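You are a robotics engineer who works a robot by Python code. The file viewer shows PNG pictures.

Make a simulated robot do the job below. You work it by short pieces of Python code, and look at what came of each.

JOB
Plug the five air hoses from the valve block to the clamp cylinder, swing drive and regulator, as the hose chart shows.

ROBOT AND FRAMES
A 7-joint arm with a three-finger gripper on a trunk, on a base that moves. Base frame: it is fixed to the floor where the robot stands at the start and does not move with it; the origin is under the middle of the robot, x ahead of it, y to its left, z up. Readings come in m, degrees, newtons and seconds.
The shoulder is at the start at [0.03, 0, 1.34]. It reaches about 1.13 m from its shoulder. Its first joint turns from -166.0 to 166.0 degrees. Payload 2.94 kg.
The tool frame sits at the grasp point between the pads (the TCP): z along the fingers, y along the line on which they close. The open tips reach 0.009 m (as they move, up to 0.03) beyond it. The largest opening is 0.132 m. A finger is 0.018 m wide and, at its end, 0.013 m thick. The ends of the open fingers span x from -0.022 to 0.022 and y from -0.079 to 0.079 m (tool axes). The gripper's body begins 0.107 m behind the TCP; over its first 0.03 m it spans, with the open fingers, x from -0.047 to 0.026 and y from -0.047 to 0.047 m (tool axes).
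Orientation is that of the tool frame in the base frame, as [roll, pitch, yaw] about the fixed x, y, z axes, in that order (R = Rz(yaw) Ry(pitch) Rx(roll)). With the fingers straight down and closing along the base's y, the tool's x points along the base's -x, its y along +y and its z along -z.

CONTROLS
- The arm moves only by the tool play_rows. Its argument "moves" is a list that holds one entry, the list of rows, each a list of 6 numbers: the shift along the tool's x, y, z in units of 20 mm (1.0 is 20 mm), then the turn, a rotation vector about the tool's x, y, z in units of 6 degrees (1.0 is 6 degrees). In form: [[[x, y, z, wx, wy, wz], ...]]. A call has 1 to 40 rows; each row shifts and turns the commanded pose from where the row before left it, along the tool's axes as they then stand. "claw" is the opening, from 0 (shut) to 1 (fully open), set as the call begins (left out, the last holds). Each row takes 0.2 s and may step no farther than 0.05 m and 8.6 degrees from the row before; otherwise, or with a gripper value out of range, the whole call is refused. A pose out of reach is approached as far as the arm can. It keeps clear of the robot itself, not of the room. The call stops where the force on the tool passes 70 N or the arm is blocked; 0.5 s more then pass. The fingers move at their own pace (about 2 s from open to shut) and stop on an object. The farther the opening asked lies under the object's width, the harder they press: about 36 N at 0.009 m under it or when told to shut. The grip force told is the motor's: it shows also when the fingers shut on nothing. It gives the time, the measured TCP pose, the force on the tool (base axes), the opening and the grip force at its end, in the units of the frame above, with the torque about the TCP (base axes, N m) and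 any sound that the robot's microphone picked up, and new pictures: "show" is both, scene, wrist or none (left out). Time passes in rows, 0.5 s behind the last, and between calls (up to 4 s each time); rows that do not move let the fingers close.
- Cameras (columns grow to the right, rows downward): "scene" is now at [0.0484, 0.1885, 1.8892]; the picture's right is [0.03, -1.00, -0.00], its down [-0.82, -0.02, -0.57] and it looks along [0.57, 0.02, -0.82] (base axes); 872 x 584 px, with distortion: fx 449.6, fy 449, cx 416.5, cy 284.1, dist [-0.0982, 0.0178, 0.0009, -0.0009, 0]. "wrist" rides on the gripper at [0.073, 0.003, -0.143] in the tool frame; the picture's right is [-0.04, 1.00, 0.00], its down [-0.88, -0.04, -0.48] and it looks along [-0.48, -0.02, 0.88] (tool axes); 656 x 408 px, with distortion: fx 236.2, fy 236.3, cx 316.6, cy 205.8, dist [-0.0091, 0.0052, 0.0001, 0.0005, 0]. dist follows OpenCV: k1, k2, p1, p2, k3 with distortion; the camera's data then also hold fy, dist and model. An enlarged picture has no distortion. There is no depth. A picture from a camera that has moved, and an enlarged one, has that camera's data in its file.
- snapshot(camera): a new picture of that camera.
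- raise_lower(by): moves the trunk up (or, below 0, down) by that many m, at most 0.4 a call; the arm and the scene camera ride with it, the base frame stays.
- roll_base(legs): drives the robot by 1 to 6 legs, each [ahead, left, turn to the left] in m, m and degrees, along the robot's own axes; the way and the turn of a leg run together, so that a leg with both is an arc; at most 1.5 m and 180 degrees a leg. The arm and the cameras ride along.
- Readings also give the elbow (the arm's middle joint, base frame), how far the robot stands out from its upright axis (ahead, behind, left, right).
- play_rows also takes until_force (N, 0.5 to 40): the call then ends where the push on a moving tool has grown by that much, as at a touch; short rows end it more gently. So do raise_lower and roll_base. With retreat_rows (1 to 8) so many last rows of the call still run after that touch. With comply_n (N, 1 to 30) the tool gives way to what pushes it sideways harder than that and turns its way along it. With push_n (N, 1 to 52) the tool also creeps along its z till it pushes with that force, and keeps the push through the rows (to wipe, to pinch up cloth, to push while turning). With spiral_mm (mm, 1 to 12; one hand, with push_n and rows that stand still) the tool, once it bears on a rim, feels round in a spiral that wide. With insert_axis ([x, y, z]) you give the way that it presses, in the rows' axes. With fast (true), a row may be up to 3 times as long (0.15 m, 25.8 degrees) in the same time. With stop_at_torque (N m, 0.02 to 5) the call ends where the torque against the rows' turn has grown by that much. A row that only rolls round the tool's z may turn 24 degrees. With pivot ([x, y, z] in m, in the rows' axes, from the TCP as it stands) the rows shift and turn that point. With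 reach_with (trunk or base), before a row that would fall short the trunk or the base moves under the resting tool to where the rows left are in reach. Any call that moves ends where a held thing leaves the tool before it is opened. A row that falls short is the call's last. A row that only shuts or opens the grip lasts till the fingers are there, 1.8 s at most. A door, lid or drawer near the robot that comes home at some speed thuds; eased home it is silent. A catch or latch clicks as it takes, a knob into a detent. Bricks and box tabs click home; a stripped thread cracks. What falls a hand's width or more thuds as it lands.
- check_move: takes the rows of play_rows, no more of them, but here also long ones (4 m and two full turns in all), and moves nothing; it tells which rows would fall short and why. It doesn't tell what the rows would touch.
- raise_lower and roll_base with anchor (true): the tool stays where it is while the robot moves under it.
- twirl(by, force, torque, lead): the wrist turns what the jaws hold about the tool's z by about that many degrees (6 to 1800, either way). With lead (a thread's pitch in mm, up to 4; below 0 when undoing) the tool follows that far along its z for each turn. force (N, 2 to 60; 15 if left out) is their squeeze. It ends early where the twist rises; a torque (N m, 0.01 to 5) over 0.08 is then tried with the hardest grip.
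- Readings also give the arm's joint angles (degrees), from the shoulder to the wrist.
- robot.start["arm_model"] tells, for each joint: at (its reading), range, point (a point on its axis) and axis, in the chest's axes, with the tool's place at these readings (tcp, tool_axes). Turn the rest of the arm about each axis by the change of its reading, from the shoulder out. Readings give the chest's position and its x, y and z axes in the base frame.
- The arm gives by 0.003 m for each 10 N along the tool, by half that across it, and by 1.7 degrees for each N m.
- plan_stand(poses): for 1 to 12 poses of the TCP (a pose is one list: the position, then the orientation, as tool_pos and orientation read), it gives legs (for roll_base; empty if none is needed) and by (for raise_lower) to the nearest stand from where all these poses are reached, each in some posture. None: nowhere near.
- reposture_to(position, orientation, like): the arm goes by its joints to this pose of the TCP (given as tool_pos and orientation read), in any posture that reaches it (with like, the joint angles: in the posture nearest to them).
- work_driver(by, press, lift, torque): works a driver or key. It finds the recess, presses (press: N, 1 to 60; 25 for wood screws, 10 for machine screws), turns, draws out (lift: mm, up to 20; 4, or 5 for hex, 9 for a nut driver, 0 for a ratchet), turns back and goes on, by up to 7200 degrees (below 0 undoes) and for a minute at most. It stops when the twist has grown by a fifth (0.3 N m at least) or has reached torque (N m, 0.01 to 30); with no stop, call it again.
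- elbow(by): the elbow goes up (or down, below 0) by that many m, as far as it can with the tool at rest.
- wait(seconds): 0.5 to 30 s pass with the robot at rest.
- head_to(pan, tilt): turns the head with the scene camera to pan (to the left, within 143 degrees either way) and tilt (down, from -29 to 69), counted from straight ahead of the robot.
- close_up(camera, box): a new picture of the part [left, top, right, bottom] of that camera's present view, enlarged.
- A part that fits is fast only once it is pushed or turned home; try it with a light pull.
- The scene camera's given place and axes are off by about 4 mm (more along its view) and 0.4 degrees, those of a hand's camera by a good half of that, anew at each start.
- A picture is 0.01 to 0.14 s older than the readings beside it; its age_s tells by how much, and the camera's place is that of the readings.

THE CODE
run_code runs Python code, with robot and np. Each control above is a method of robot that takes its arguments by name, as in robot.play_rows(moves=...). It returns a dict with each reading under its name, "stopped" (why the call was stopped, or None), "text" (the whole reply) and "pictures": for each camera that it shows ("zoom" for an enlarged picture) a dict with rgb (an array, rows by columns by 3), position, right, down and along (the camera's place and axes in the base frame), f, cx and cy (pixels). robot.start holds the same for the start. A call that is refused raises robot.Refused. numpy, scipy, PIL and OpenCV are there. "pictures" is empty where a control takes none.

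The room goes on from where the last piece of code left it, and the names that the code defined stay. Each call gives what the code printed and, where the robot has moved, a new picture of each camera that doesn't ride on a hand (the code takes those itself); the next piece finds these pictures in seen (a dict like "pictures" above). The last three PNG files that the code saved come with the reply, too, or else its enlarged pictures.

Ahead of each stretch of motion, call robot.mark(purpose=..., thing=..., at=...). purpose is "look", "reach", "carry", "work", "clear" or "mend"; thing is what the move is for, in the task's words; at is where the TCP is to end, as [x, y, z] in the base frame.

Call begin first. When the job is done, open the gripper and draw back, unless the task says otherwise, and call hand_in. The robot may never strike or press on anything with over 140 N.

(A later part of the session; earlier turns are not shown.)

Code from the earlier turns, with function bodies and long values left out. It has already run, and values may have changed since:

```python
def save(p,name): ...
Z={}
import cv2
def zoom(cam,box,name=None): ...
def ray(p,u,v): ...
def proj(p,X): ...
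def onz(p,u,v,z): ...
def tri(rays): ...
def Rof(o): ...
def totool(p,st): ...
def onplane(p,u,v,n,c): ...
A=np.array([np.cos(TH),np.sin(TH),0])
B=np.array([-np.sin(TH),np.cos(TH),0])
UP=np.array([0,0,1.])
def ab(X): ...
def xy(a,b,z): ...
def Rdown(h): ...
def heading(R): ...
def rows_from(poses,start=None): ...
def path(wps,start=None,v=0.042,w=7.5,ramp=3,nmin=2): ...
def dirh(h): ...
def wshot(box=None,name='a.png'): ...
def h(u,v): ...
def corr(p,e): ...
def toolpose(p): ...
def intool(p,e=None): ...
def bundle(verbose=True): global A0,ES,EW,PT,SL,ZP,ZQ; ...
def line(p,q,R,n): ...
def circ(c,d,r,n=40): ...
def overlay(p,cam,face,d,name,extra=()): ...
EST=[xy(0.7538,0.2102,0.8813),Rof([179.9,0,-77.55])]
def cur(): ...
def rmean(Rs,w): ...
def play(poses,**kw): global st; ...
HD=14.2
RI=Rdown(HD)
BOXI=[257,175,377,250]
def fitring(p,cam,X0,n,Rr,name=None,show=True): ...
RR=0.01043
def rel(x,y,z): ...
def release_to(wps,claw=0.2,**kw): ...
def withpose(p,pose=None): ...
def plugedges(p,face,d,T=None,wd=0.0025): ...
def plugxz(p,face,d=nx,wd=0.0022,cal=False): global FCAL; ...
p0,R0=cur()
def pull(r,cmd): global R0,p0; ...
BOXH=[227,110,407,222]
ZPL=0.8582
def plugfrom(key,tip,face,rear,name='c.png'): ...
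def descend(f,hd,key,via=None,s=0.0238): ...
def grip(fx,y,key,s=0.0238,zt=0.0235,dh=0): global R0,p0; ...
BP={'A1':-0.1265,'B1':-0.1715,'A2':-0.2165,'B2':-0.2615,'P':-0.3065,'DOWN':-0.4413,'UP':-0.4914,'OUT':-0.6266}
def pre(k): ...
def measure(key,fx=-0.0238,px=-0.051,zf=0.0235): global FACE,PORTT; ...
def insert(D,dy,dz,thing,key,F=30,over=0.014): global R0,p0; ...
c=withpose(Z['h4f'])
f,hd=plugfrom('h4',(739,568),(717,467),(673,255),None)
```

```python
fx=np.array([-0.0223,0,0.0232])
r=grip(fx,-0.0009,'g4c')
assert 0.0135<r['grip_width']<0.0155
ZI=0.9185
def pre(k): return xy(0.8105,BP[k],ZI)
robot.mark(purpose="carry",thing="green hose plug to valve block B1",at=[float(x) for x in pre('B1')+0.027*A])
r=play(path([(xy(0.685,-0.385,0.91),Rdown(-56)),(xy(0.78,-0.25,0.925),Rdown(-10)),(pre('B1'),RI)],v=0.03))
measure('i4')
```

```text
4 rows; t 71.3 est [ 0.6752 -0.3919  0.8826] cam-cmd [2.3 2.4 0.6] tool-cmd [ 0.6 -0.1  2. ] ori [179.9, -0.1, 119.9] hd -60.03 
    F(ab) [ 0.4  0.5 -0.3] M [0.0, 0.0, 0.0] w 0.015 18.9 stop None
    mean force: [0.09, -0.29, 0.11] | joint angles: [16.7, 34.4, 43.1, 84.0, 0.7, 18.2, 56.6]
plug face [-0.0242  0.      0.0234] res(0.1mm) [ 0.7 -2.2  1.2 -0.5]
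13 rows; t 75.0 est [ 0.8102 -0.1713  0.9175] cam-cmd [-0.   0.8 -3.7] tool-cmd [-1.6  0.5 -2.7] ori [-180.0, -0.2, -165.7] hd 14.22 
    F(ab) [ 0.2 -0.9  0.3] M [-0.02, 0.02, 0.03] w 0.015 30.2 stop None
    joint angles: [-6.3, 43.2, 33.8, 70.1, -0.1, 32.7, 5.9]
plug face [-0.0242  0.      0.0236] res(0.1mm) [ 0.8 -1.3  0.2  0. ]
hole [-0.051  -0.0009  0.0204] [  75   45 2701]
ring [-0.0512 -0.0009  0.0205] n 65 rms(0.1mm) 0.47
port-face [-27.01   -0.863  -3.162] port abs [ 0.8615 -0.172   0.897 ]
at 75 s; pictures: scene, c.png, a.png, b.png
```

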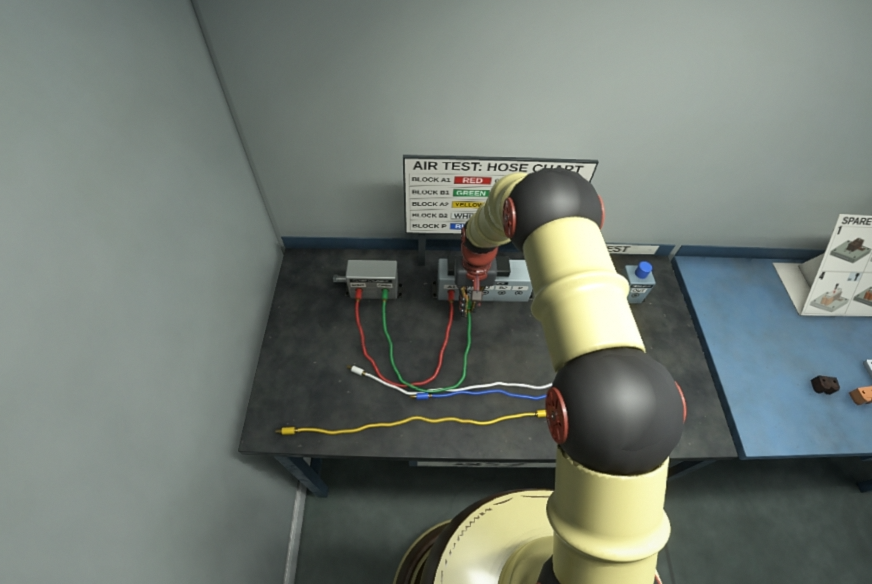

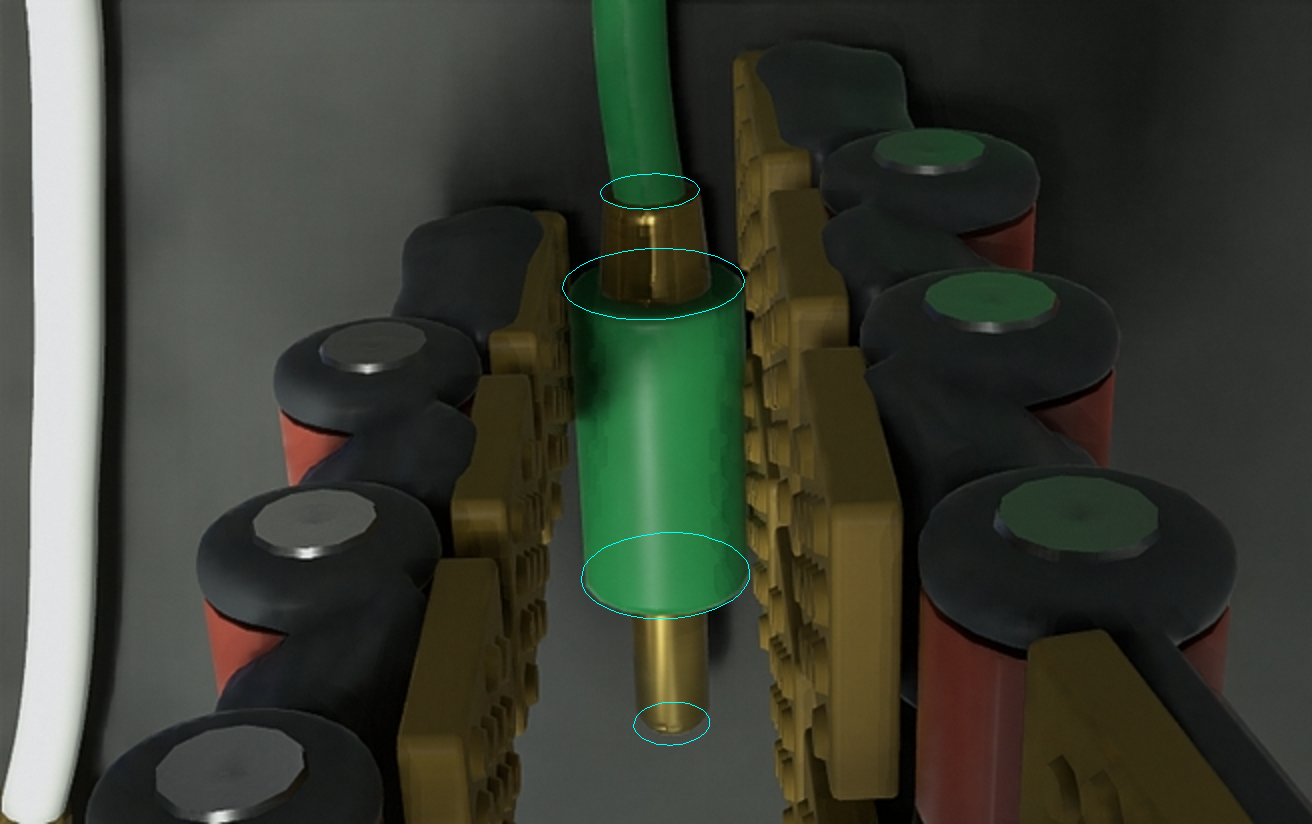

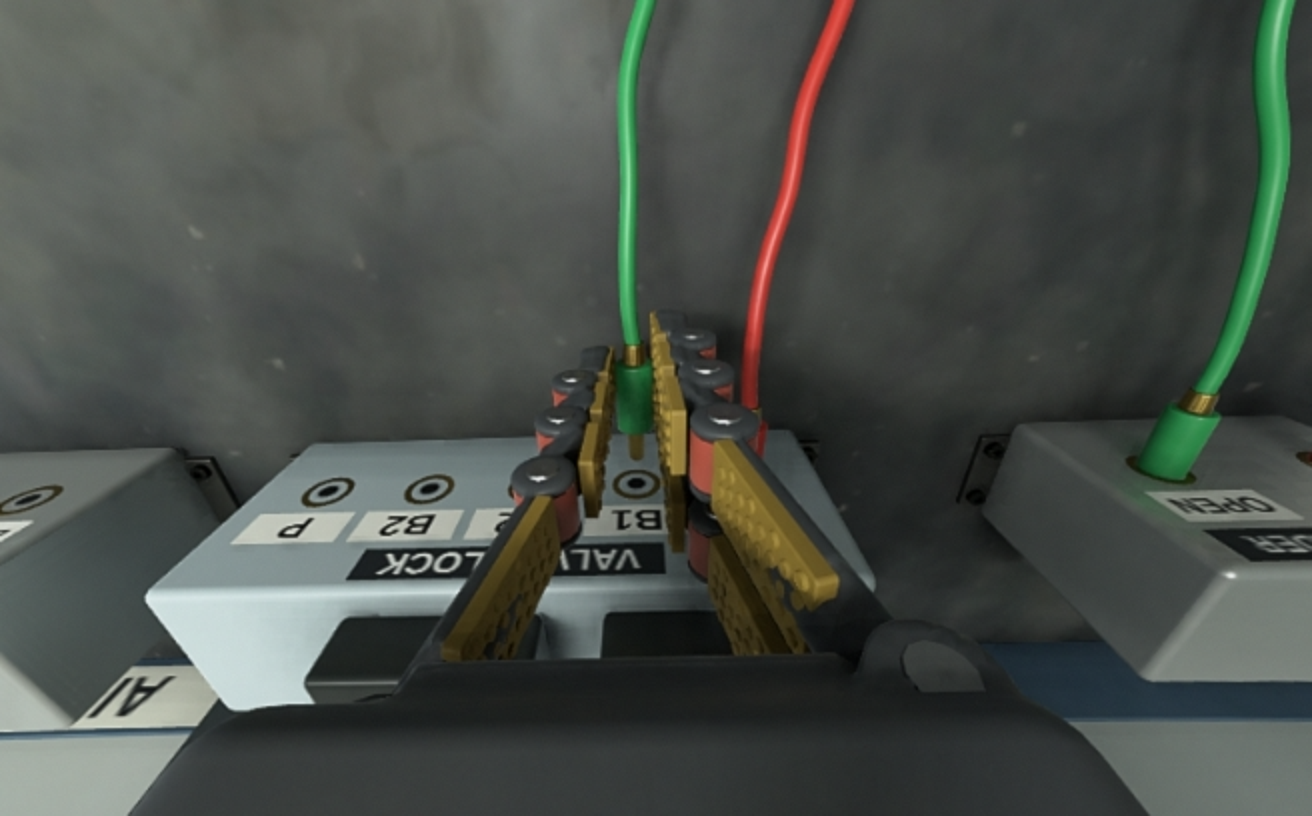

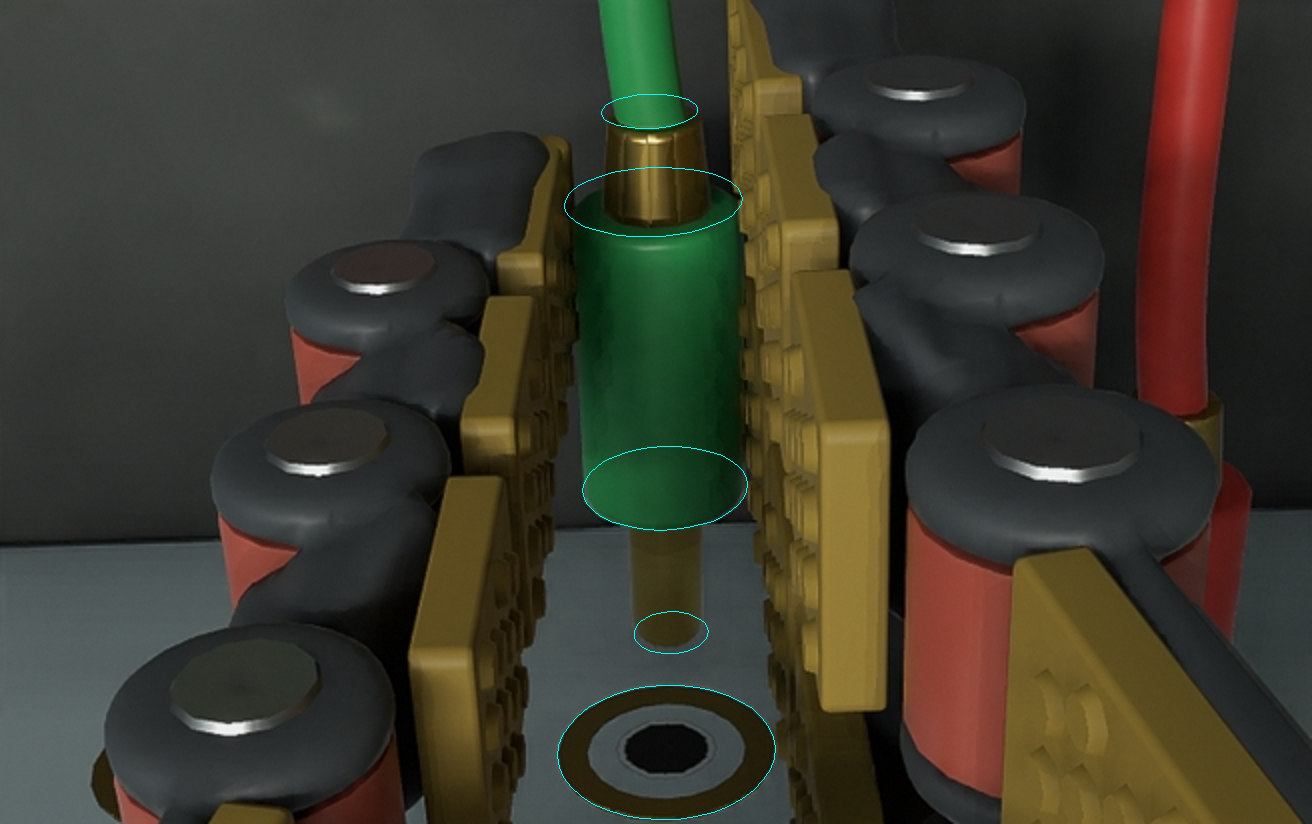

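```python
EST[0][2]=0.9158
r=insert(0.027,-0.0006,-0.0028,"green hose plug into valve block B1, then a light pull",'j4')
Z['sx']=zoom('scene',[335,335,485,435],'a.png')
```

```text
17 rows; t 78.8 est [ 0.8363 -0.1712  0.9175] cam-cmd [-13.8   1.2  -1. ] tool-cmd [-16.   -0.1  -1.2] ori [-179.9, -2.6, -165.4] hd 14.41 
    F(ab) [-29.2   4.3   5.8] M [-0.09, 0.72, 0.14] w 0.015 30.3 stop None
    joint angles: [-5.8, 49.2, 29.8, 63.4, 0.5, 40.1, 4.7]
went 0.0261 of 0.027
NO SNAP
at 79 s; pictures: scene, b.png, a.png
```

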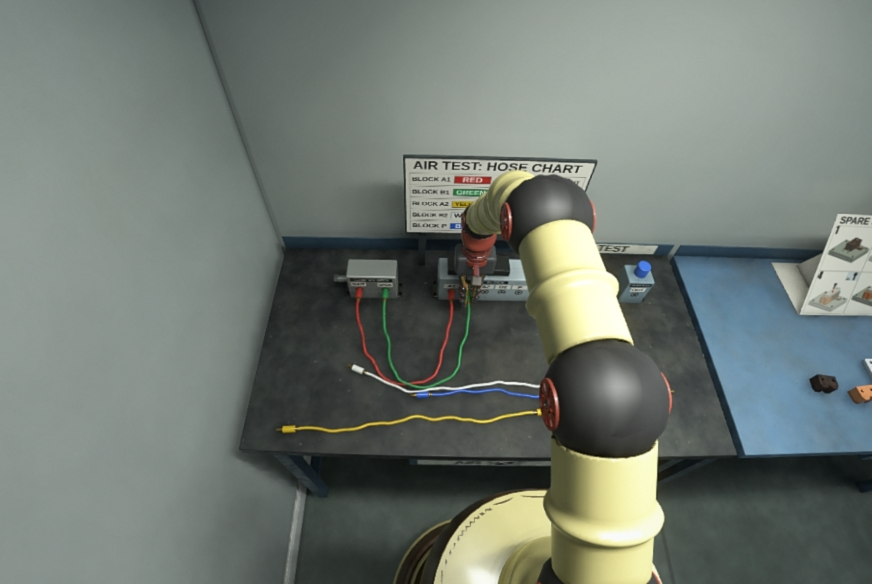

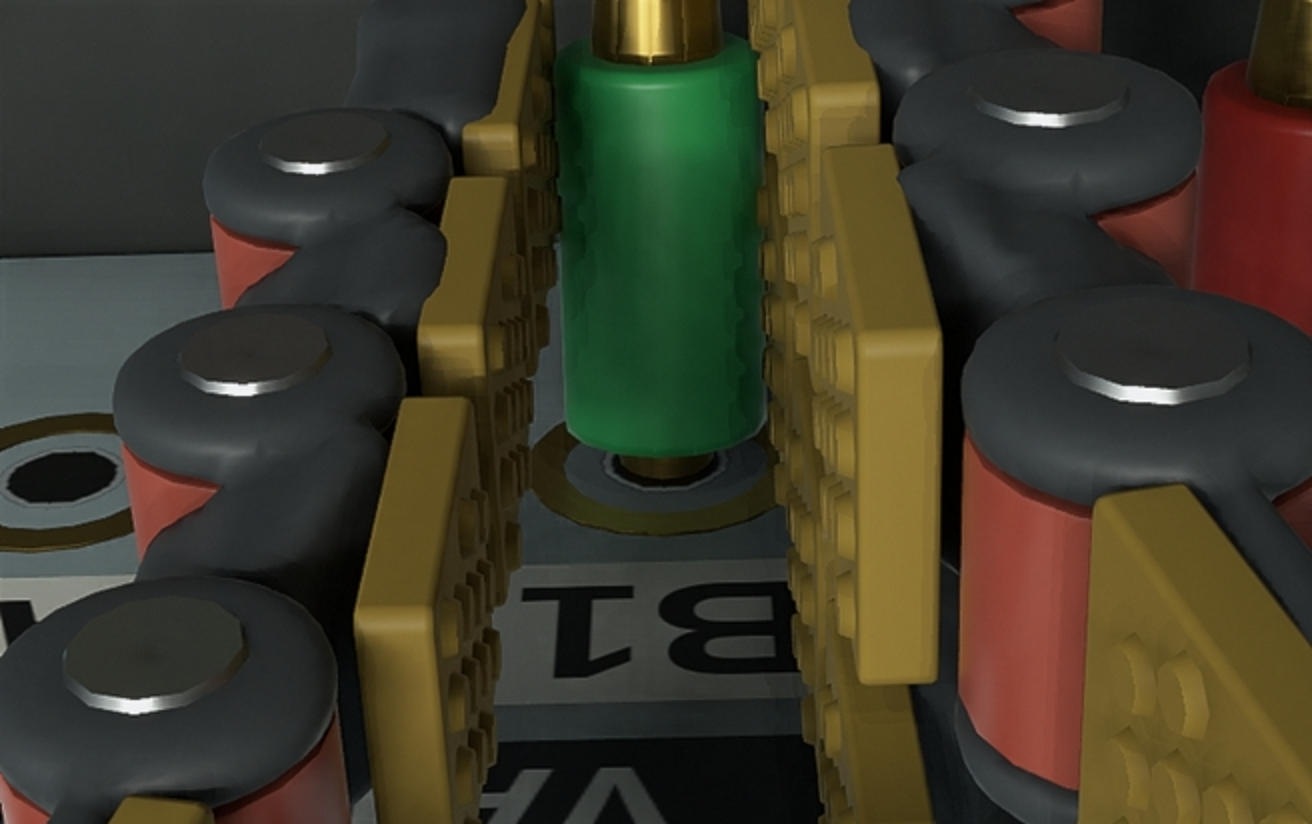

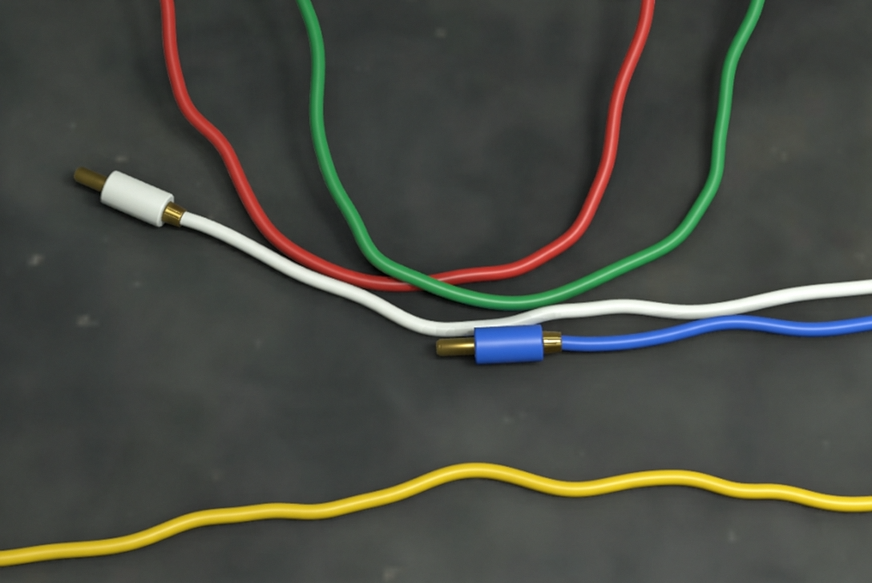

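```python
EST[0]=xy(0.8102+0.041,-0.1719,0.9186); EST[1]=RI.copy(); p0,R0=cur()
def RP_(pitch): return Rof([180,pitch,180+HD])
ps=[(rel(-0.001*(i+1),0,0),RP_(min(1.5,0.5*(i+1)))) for i in range(5)]
r=play(ps,until_force=12)
p=wshot(BOXI,'b.png')
```

```text
5 rows; t 80.4 est [ 0.8385 -0.1713  0.9176] cam-cmd [-16.8   0.7  -2.1] tool-cmd [-18.6   0.5   0. ] ori [-179.9, -1.4, -165.3] hd 14.48 
    F(ab) [-33.6   3.8   7. ] M [-0.19, 0.92, 0.13] w 0.015 29.7 stop None
    joint angles: [-5.8, 49.0, 30.1, 63.5, 0.3, 38.9, 4.8] | heard: snap
at 80 s; pictures: scene, b.png
```

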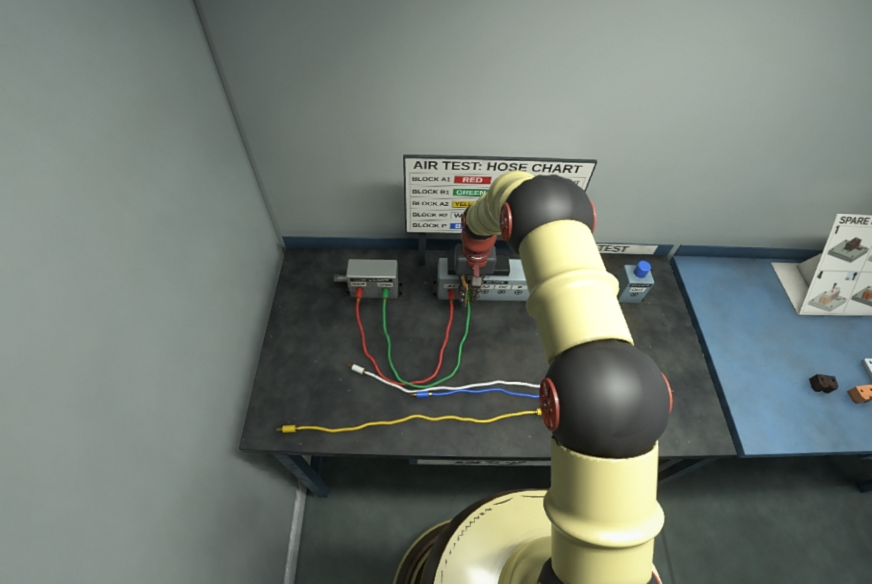

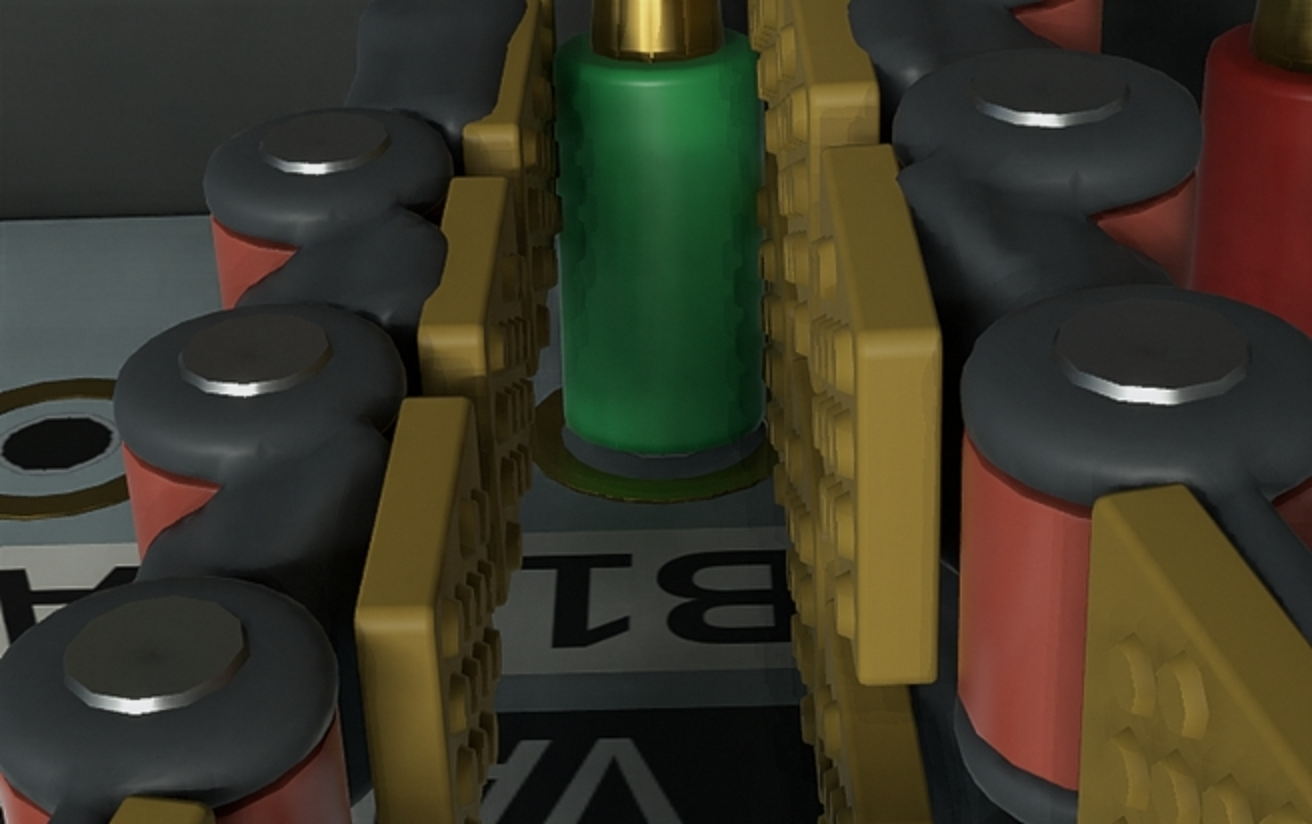

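```python
EST[0]=xy(0.8562,-0.1719,0.9186); EST[1]=RP_(1.5); p0,R0=cur()
ps=[(p0+(0.001*A+0.0002*B+0.0002*UP)*(i+1),RP_(1.5+0.2*(i+1))) for i in range(4)]
r=play(ps,until_force=12,claw=0.0)
p=wshot(BOXI,'b.png')
```

```text
4 rows; t 81.5 est [ 0.8394 -0.1706  0.9179] cam-cmd [-19.6   1.   -2.4] tool-cmd [-22.   -0.1  -0.6] ori [-179.9, -1.0, -165.6] hd 14.31 
    F(ab) [-40.2   2.    7.5] M [-0.17, 1.07, 0.16] w 0.015 30.4 stop None
    joint angles: [-5.8, 49.0, 30.1, 63.4, 0.2, 38.4, 5.1]
at 81 s; pictures: scene, b.png
```

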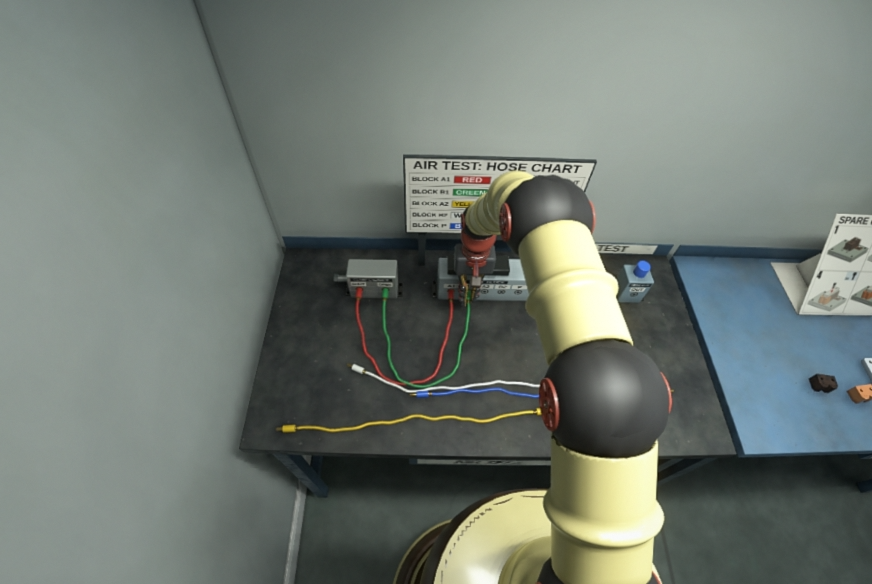

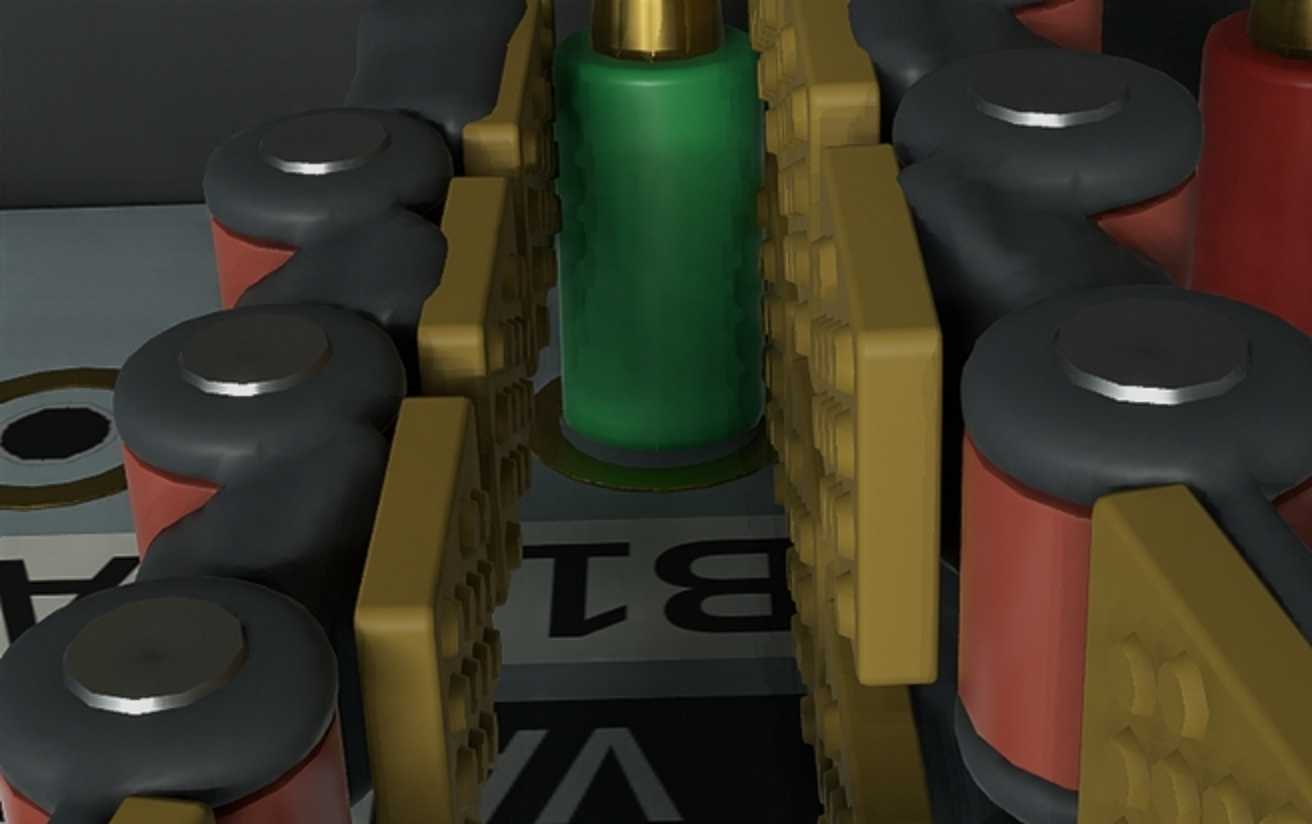

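```python
EST[0]=xy(0.8602,-0.1711,0.9194); EST[1]=RP_(2.3); p0,R0=cur()
ps=[(p0+(0.0003*A+0.0002*B+0.0008*UP)*(i+1),Rof([180,2.3-0.4*(i+1),180+HD+0.1*(i+1)])) for i in range(3)]
r=play(ps); CMDP=ps[-1]
p=wshot(BOXI,'b.png')
```

```text
3 rows; t 82.2 est [ 0.8391 -0.1716  0.9172] cam-cmd [-21.   -0.8  -4.8] tool-cmd [-22.9  -1.4  -4.3] ori [179.9, -1.5, -164.9] hd 14.82 
    F(ab) [-46.1   0.8   5.4] M [0.04, 0.21, 0.26] w 0.015 29.4 stop None
    joint angles: [-5.7, 49.4, 29.8, 63.1, 0.5, 39.2, 4.2]
at 82 s; pictures: scene, b.png
```

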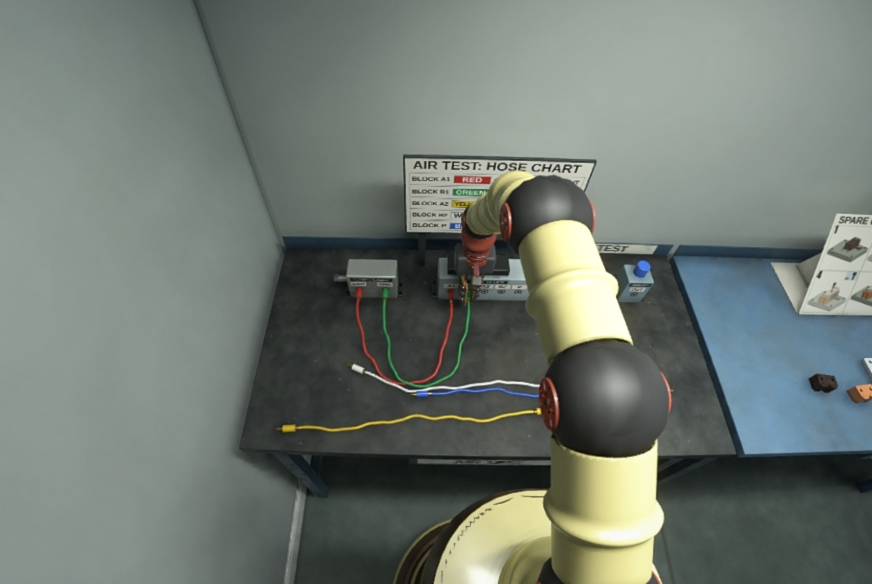

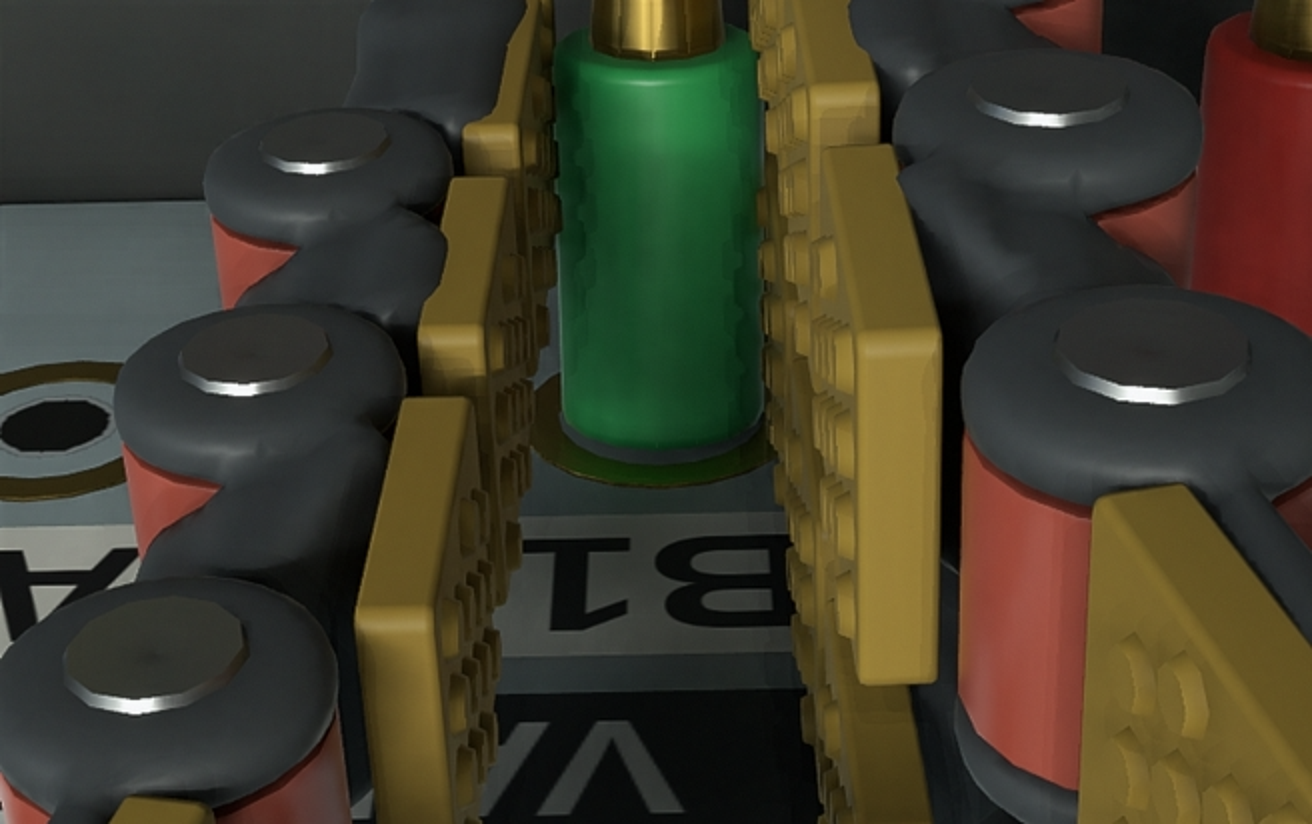

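```python
EST[0],EST[1]=CMDP[0].copy(),CMDP[1].copy()
q=xy(0.8338,-0.1712,0.9178)
r=play(path([(q,RI)],v=0.006,ramp=1)); EST[0]=q; EST[1]=RI.copy()
p=wshot(BOXI,'b.png')
```

```text
6 rows; t 83.8 est [ 0.8348 -0.1711  0.9182] cam-cmd [3.7 1.3 2.3] tool-cmd [ 3.1 -0.5  0.5] ori [179.8, 0.1, -165.4] hd 14.33 
    F(ab) [ 5.5 -0.  -5.8] M [0.01, 0.01, 0.02] w 0.015 30.1 stop None
    joint angles: [-5.9, 45.8, 31.8, 66.6, 0.2, 35.2, 5.1]
at 84 s; pictures: scene, b.png
```

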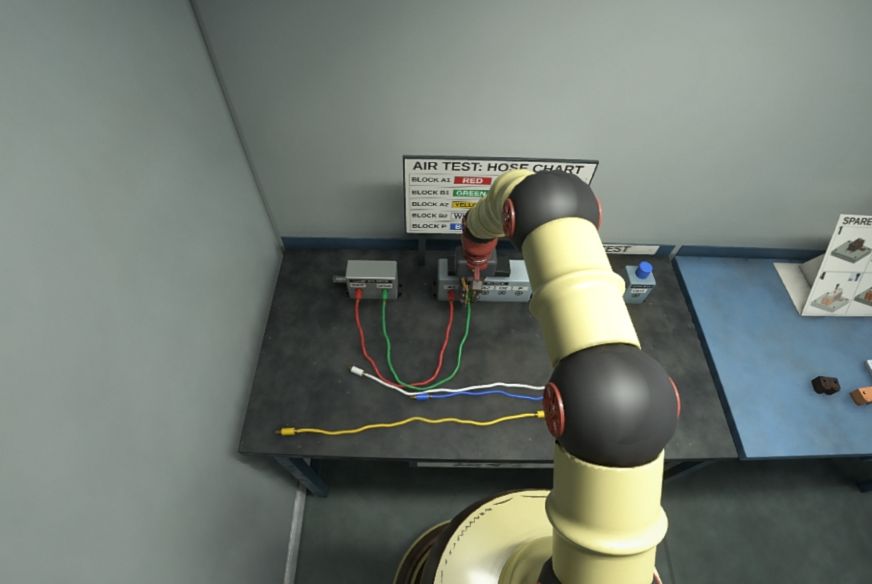

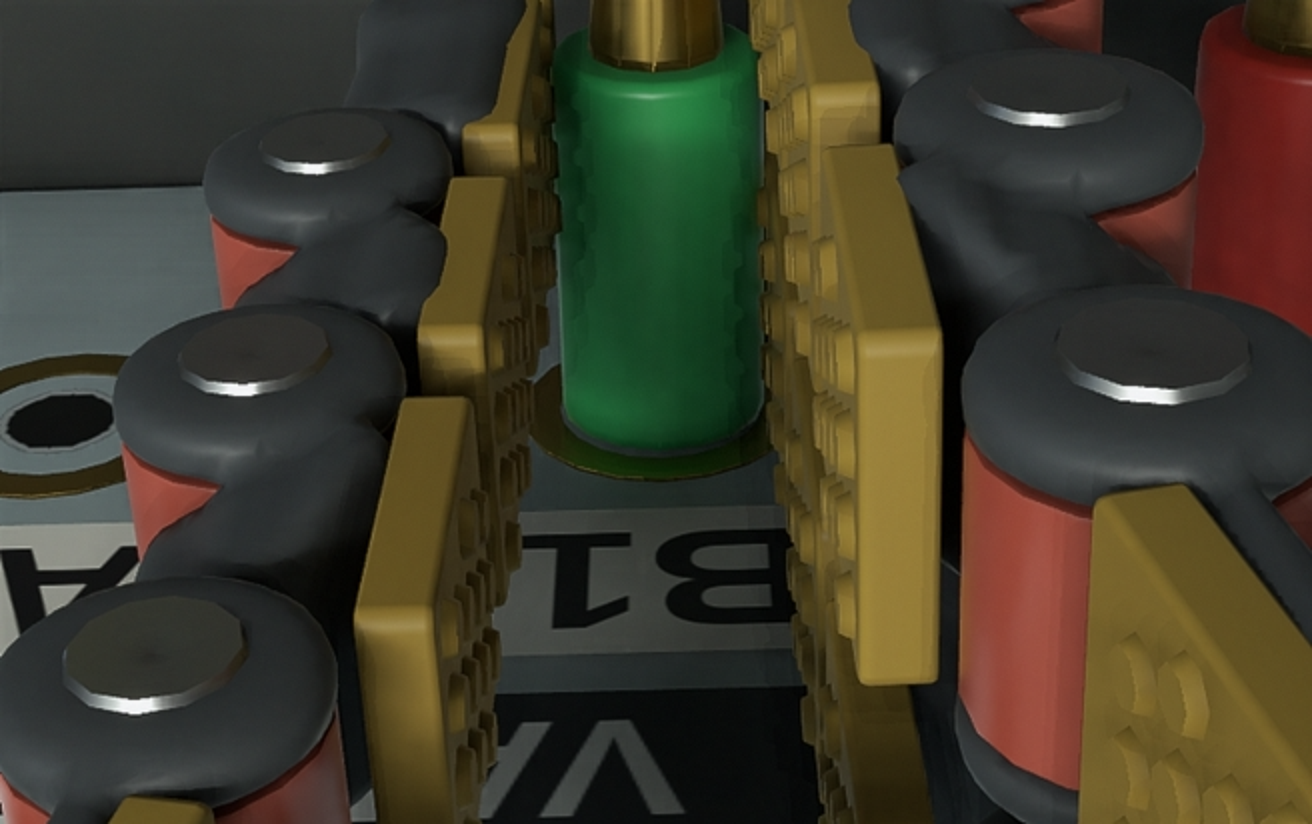

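```python
pz=zoom('scene',[335,355,380,385]); c=corr(pz,ES)
im=pz['rgb'].astype(int); m=(im.min(2)>150).astype(np.uint8); m=cv2.morphologyEx(m,cv2.MORPH_OPEN,np.ones((75,75),np.uint8))
c0=corr(Z['sx'],ES); P=[onz(c0,*q,ZPL) for q in [(76,174),(107,186),(168,211)]]; d=P[0]-P[2]; hd=np.degrees(np.arctan2(d[1],d[0])); print(ab(P[1]),hd)
g=P[1]-0.035*dirh(hd); g[2]=0.925
robot.mark(purpose="clear",thing="green plug in B1",at=[float(x) for x in xy(0.82,-0.171,0.955)])
robot.mark(purpose="reach",thing="white hose, left plug",at=[float(g[0]),float(g[1]),0.882])
r=release_to([(xy(0.78,-0.125,0.965),Rdown(22)),(g+UP*0.025+0.02*A-0.035*B,Rdown(hd-6)),(g,Rdown(hd))])
Z['h5f']=wshot(None,'a.png'); Z['h5']=wshot(BOXH,'b.png')
```

```text
[0.6519 0.1196 0.8582] 82.78380158119495
14 rows; t 88.4 est [0.6391 0.0865 0.9257] cam-cmd [ 0.4 -0.6  3.1] tool-cmd [-0.8 -2.6  1.7] ori [180.0, -0.2, -97.1] hd 82.81 
    F(ab) [ 0.3 -0.1 -0.7] M [0.03, -0.02, 0.02] w 0.0264 0.0 stop None
    joint angles: [-34.8, 33.4, 39.4, 81.5, -0.2, 25.4, -34.1]
at 88 s; pictures: scene, a.png, b.png
```

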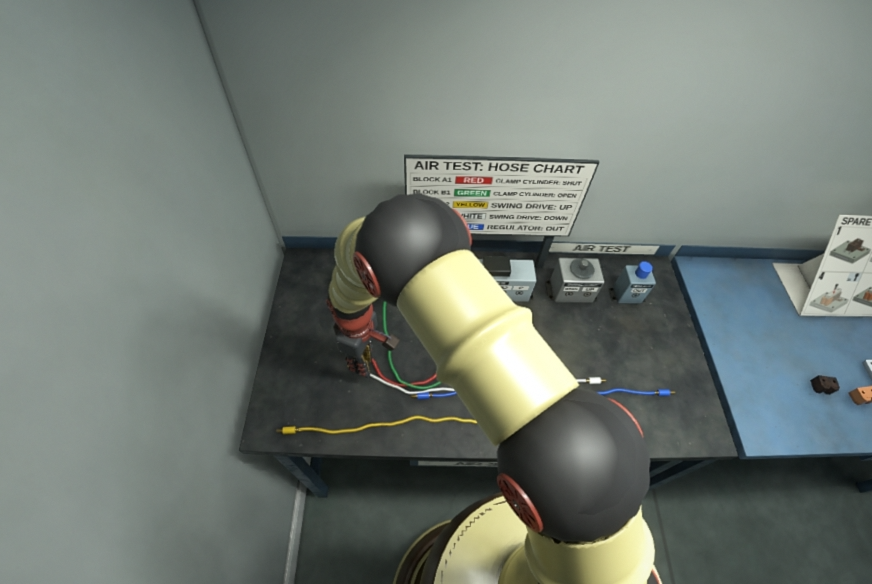

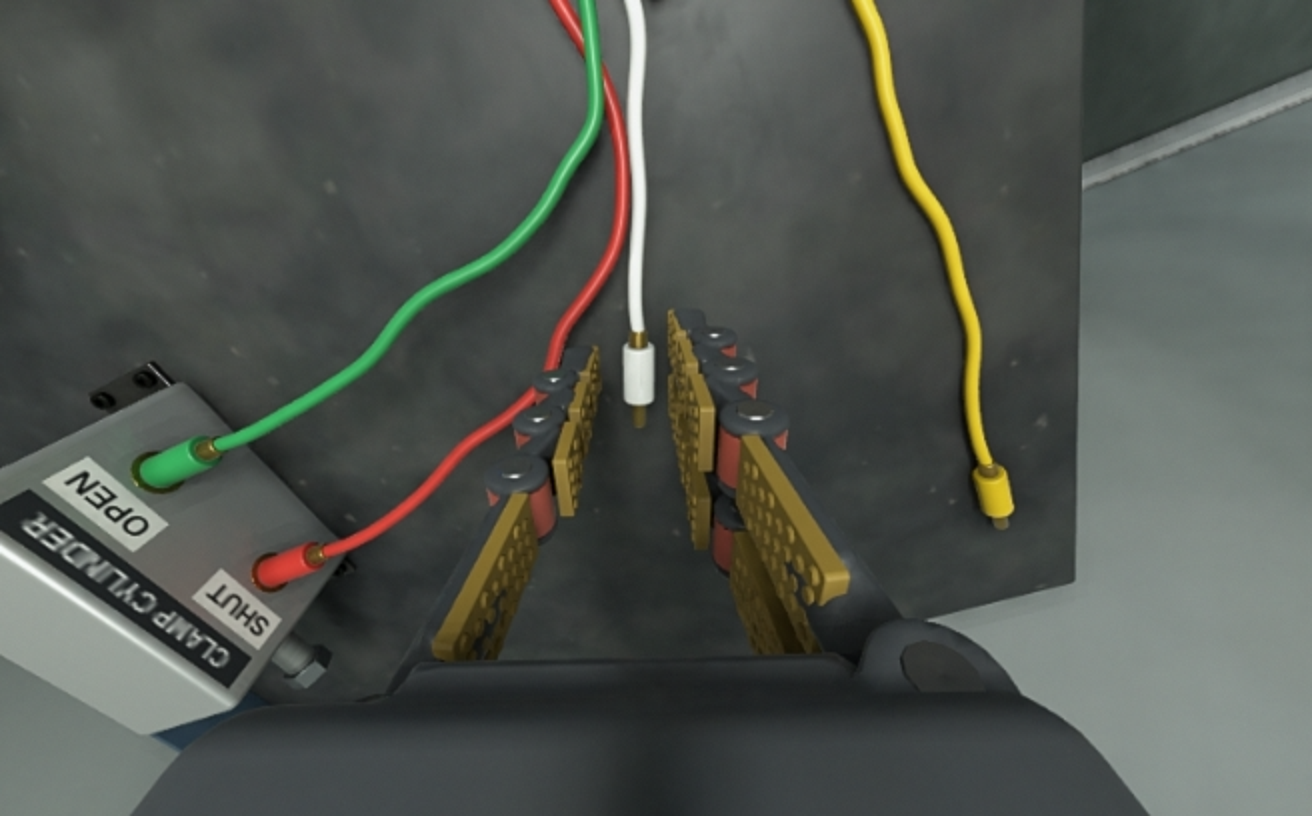

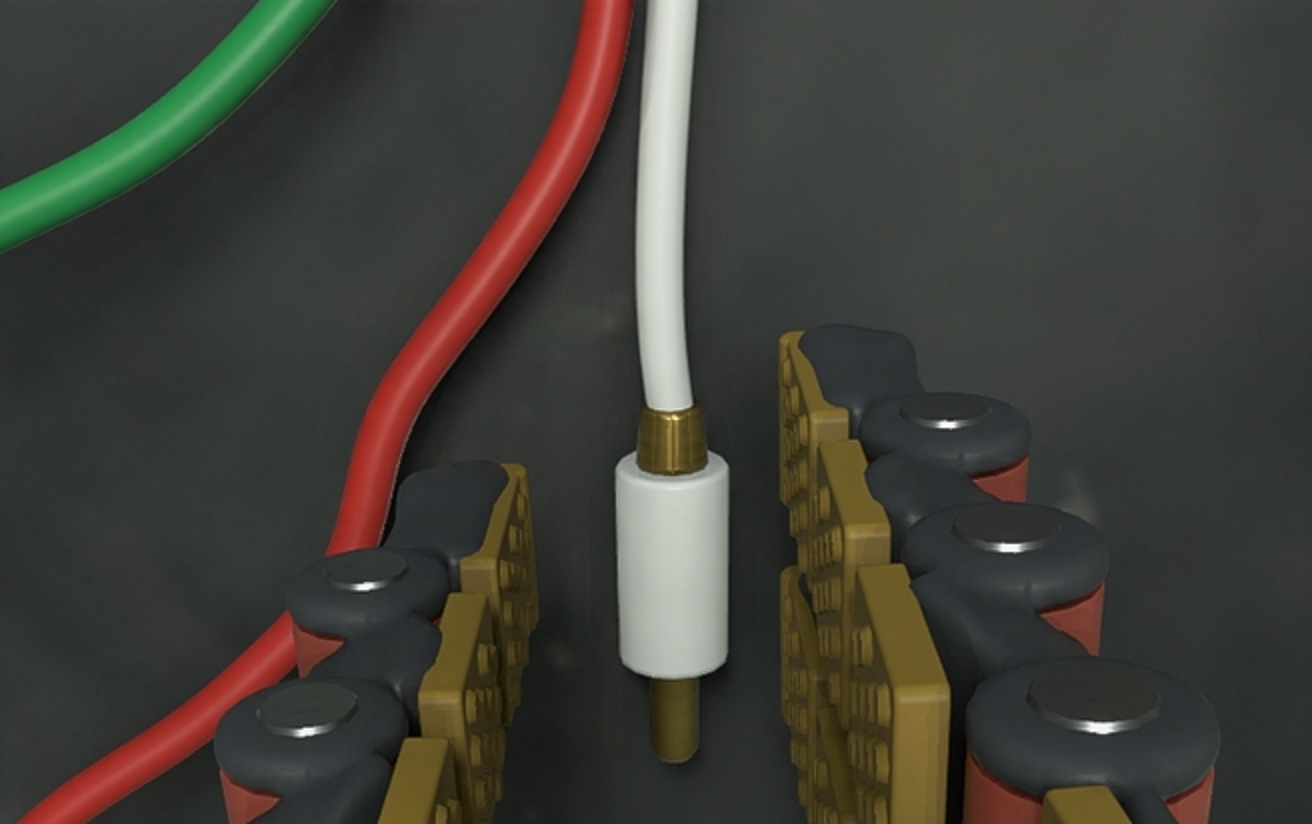

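```python
EST[0][2]+=0.0008
f,hd=plugfrom('h5',(675,750),(674,657),(672,470),None)
SG=0.0243
fx=descend(f,hd,'g5',s=SG+0.0005)
```

```text
face [0.651  0.1197 0.8582] hd 81.5 len 0.0422
5 rows; t 89.8 est [0.6416 0.0965 0.8818] cam-cmd [ 1.2 -0.9  1. ] tool-cmd [-0.5 -1.   0.8] ori [-180.0, -0.3, -98.4] hd 81.5 
    F(ab) [-1.3 -0.3  0.8] M [0.02, 0.02, -0.03] w 0.0264 0.0 stop None
    joint angles: [-35.5, 39.5, 39.5, 77.1, -0.1, 23.7, -32.1]
plug face [-0.0233  0.      0.0221] res(0.1mm) [ 0.   0.2 -3.6  1. ]
at 90 s; pictures: scene, b.png
```

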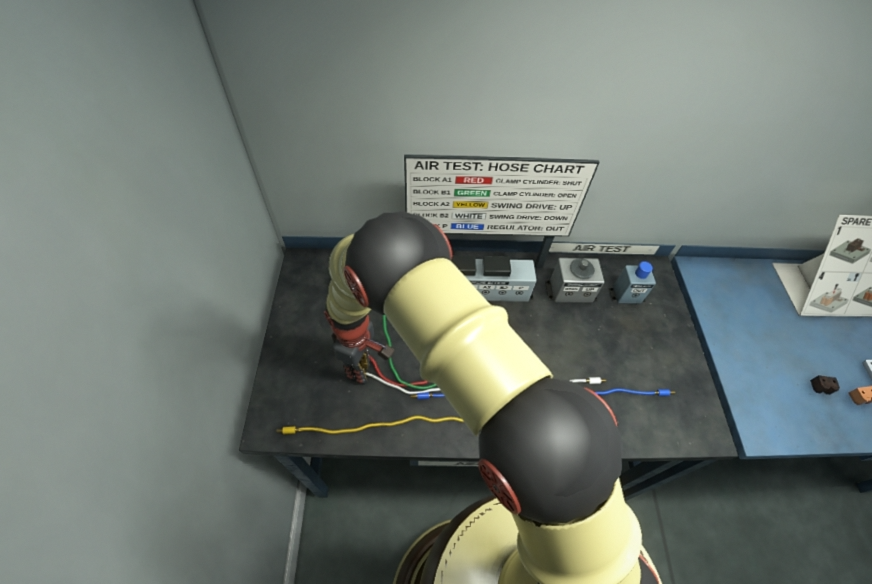

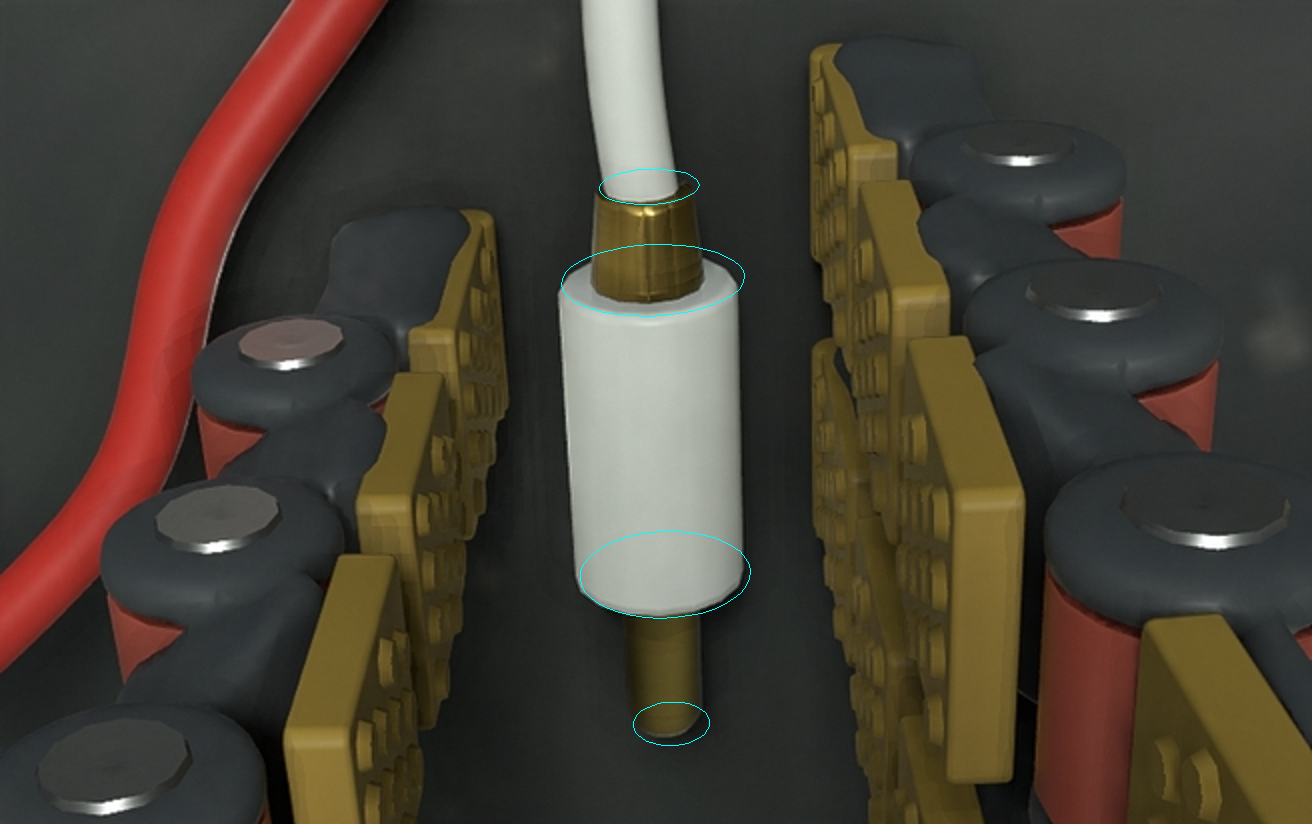

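```python
fx=np.array([-0.0238,0,0.0229])
r=grip(fx,-0.0004,'g5c',s=SG,zt=0.0232)
assert 0.0135<r['grip_width']<0.0155
robot.mark(purpose="carry",thing="white hose plug to valve block B2",at=[float(x) for x in pre('B2')+0.027*A])
r=play(path([(xy(0.648,0.085,0.935),Rdown(79)),(xy(0.715,-0.08,0.985),Rdown(50)),(xy(0.775,-0.24,0.955),Rdown(20)),(pre('B2'),RI)],v=0.033))
measure('i5',fx=-SG,zf=0.0232)
```

```text
4 rows; t 90.7 est [0.6416 0.0957 0.8822] cam-cmd [1.4 0.4 0.7] tool-cmd [-2.4 -1.8 -0.2] ori [179.9, -0.4, -98.4] hd 81.53 
    F(ab) [-0.  -0.5 -0.4] M [0.0, 0.03, 0.02] w 0.0146 22.5 stop None
    mean force: [0.34, 0.19, -0.22] | joint angles: [-35.4, 39.4, 39.5, 77.1, -0.2, 23.8, -32.2]
plug face [-0.0243  0.      0.0221] res(0.1mm) [ 0.2  0.1 -3.   1. ]
17 rows; t 95.3 est [ 0.8108 -0.2611  0.9175] cam-cmd [ 2.2  2.1 -3.3] tool-cmd [-0.4  0.3 -3.7] ori [179.8, 0.2, -165.5] hd 14.27 
    F(ab) [-0.4 -0.6 -0.2] M [-0.01, -0.02, -0.01] w 0.0146 29.7 stop None
    joint angles: [1.8, 42.6, 34.4, 70.5, 0.5, 31.9, -2.8]
plug face [-0.0241  0.      0.0218] res(0.1mm) [ 0.1  0.2 -2.6  0.9]
hole [-0.051  -0.0014  0.0218] [  76   45 2740]
ring [-0.0496 -0.0013  0.0197] n 65 rms(0.1mm) 0.69
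port-face [-25.4505  -1.2927  -2.1026] port abs [ 0.8603 -0.2622  0.8978]
at 95 s; pictures: scene, c.png, a.png, b.png
```

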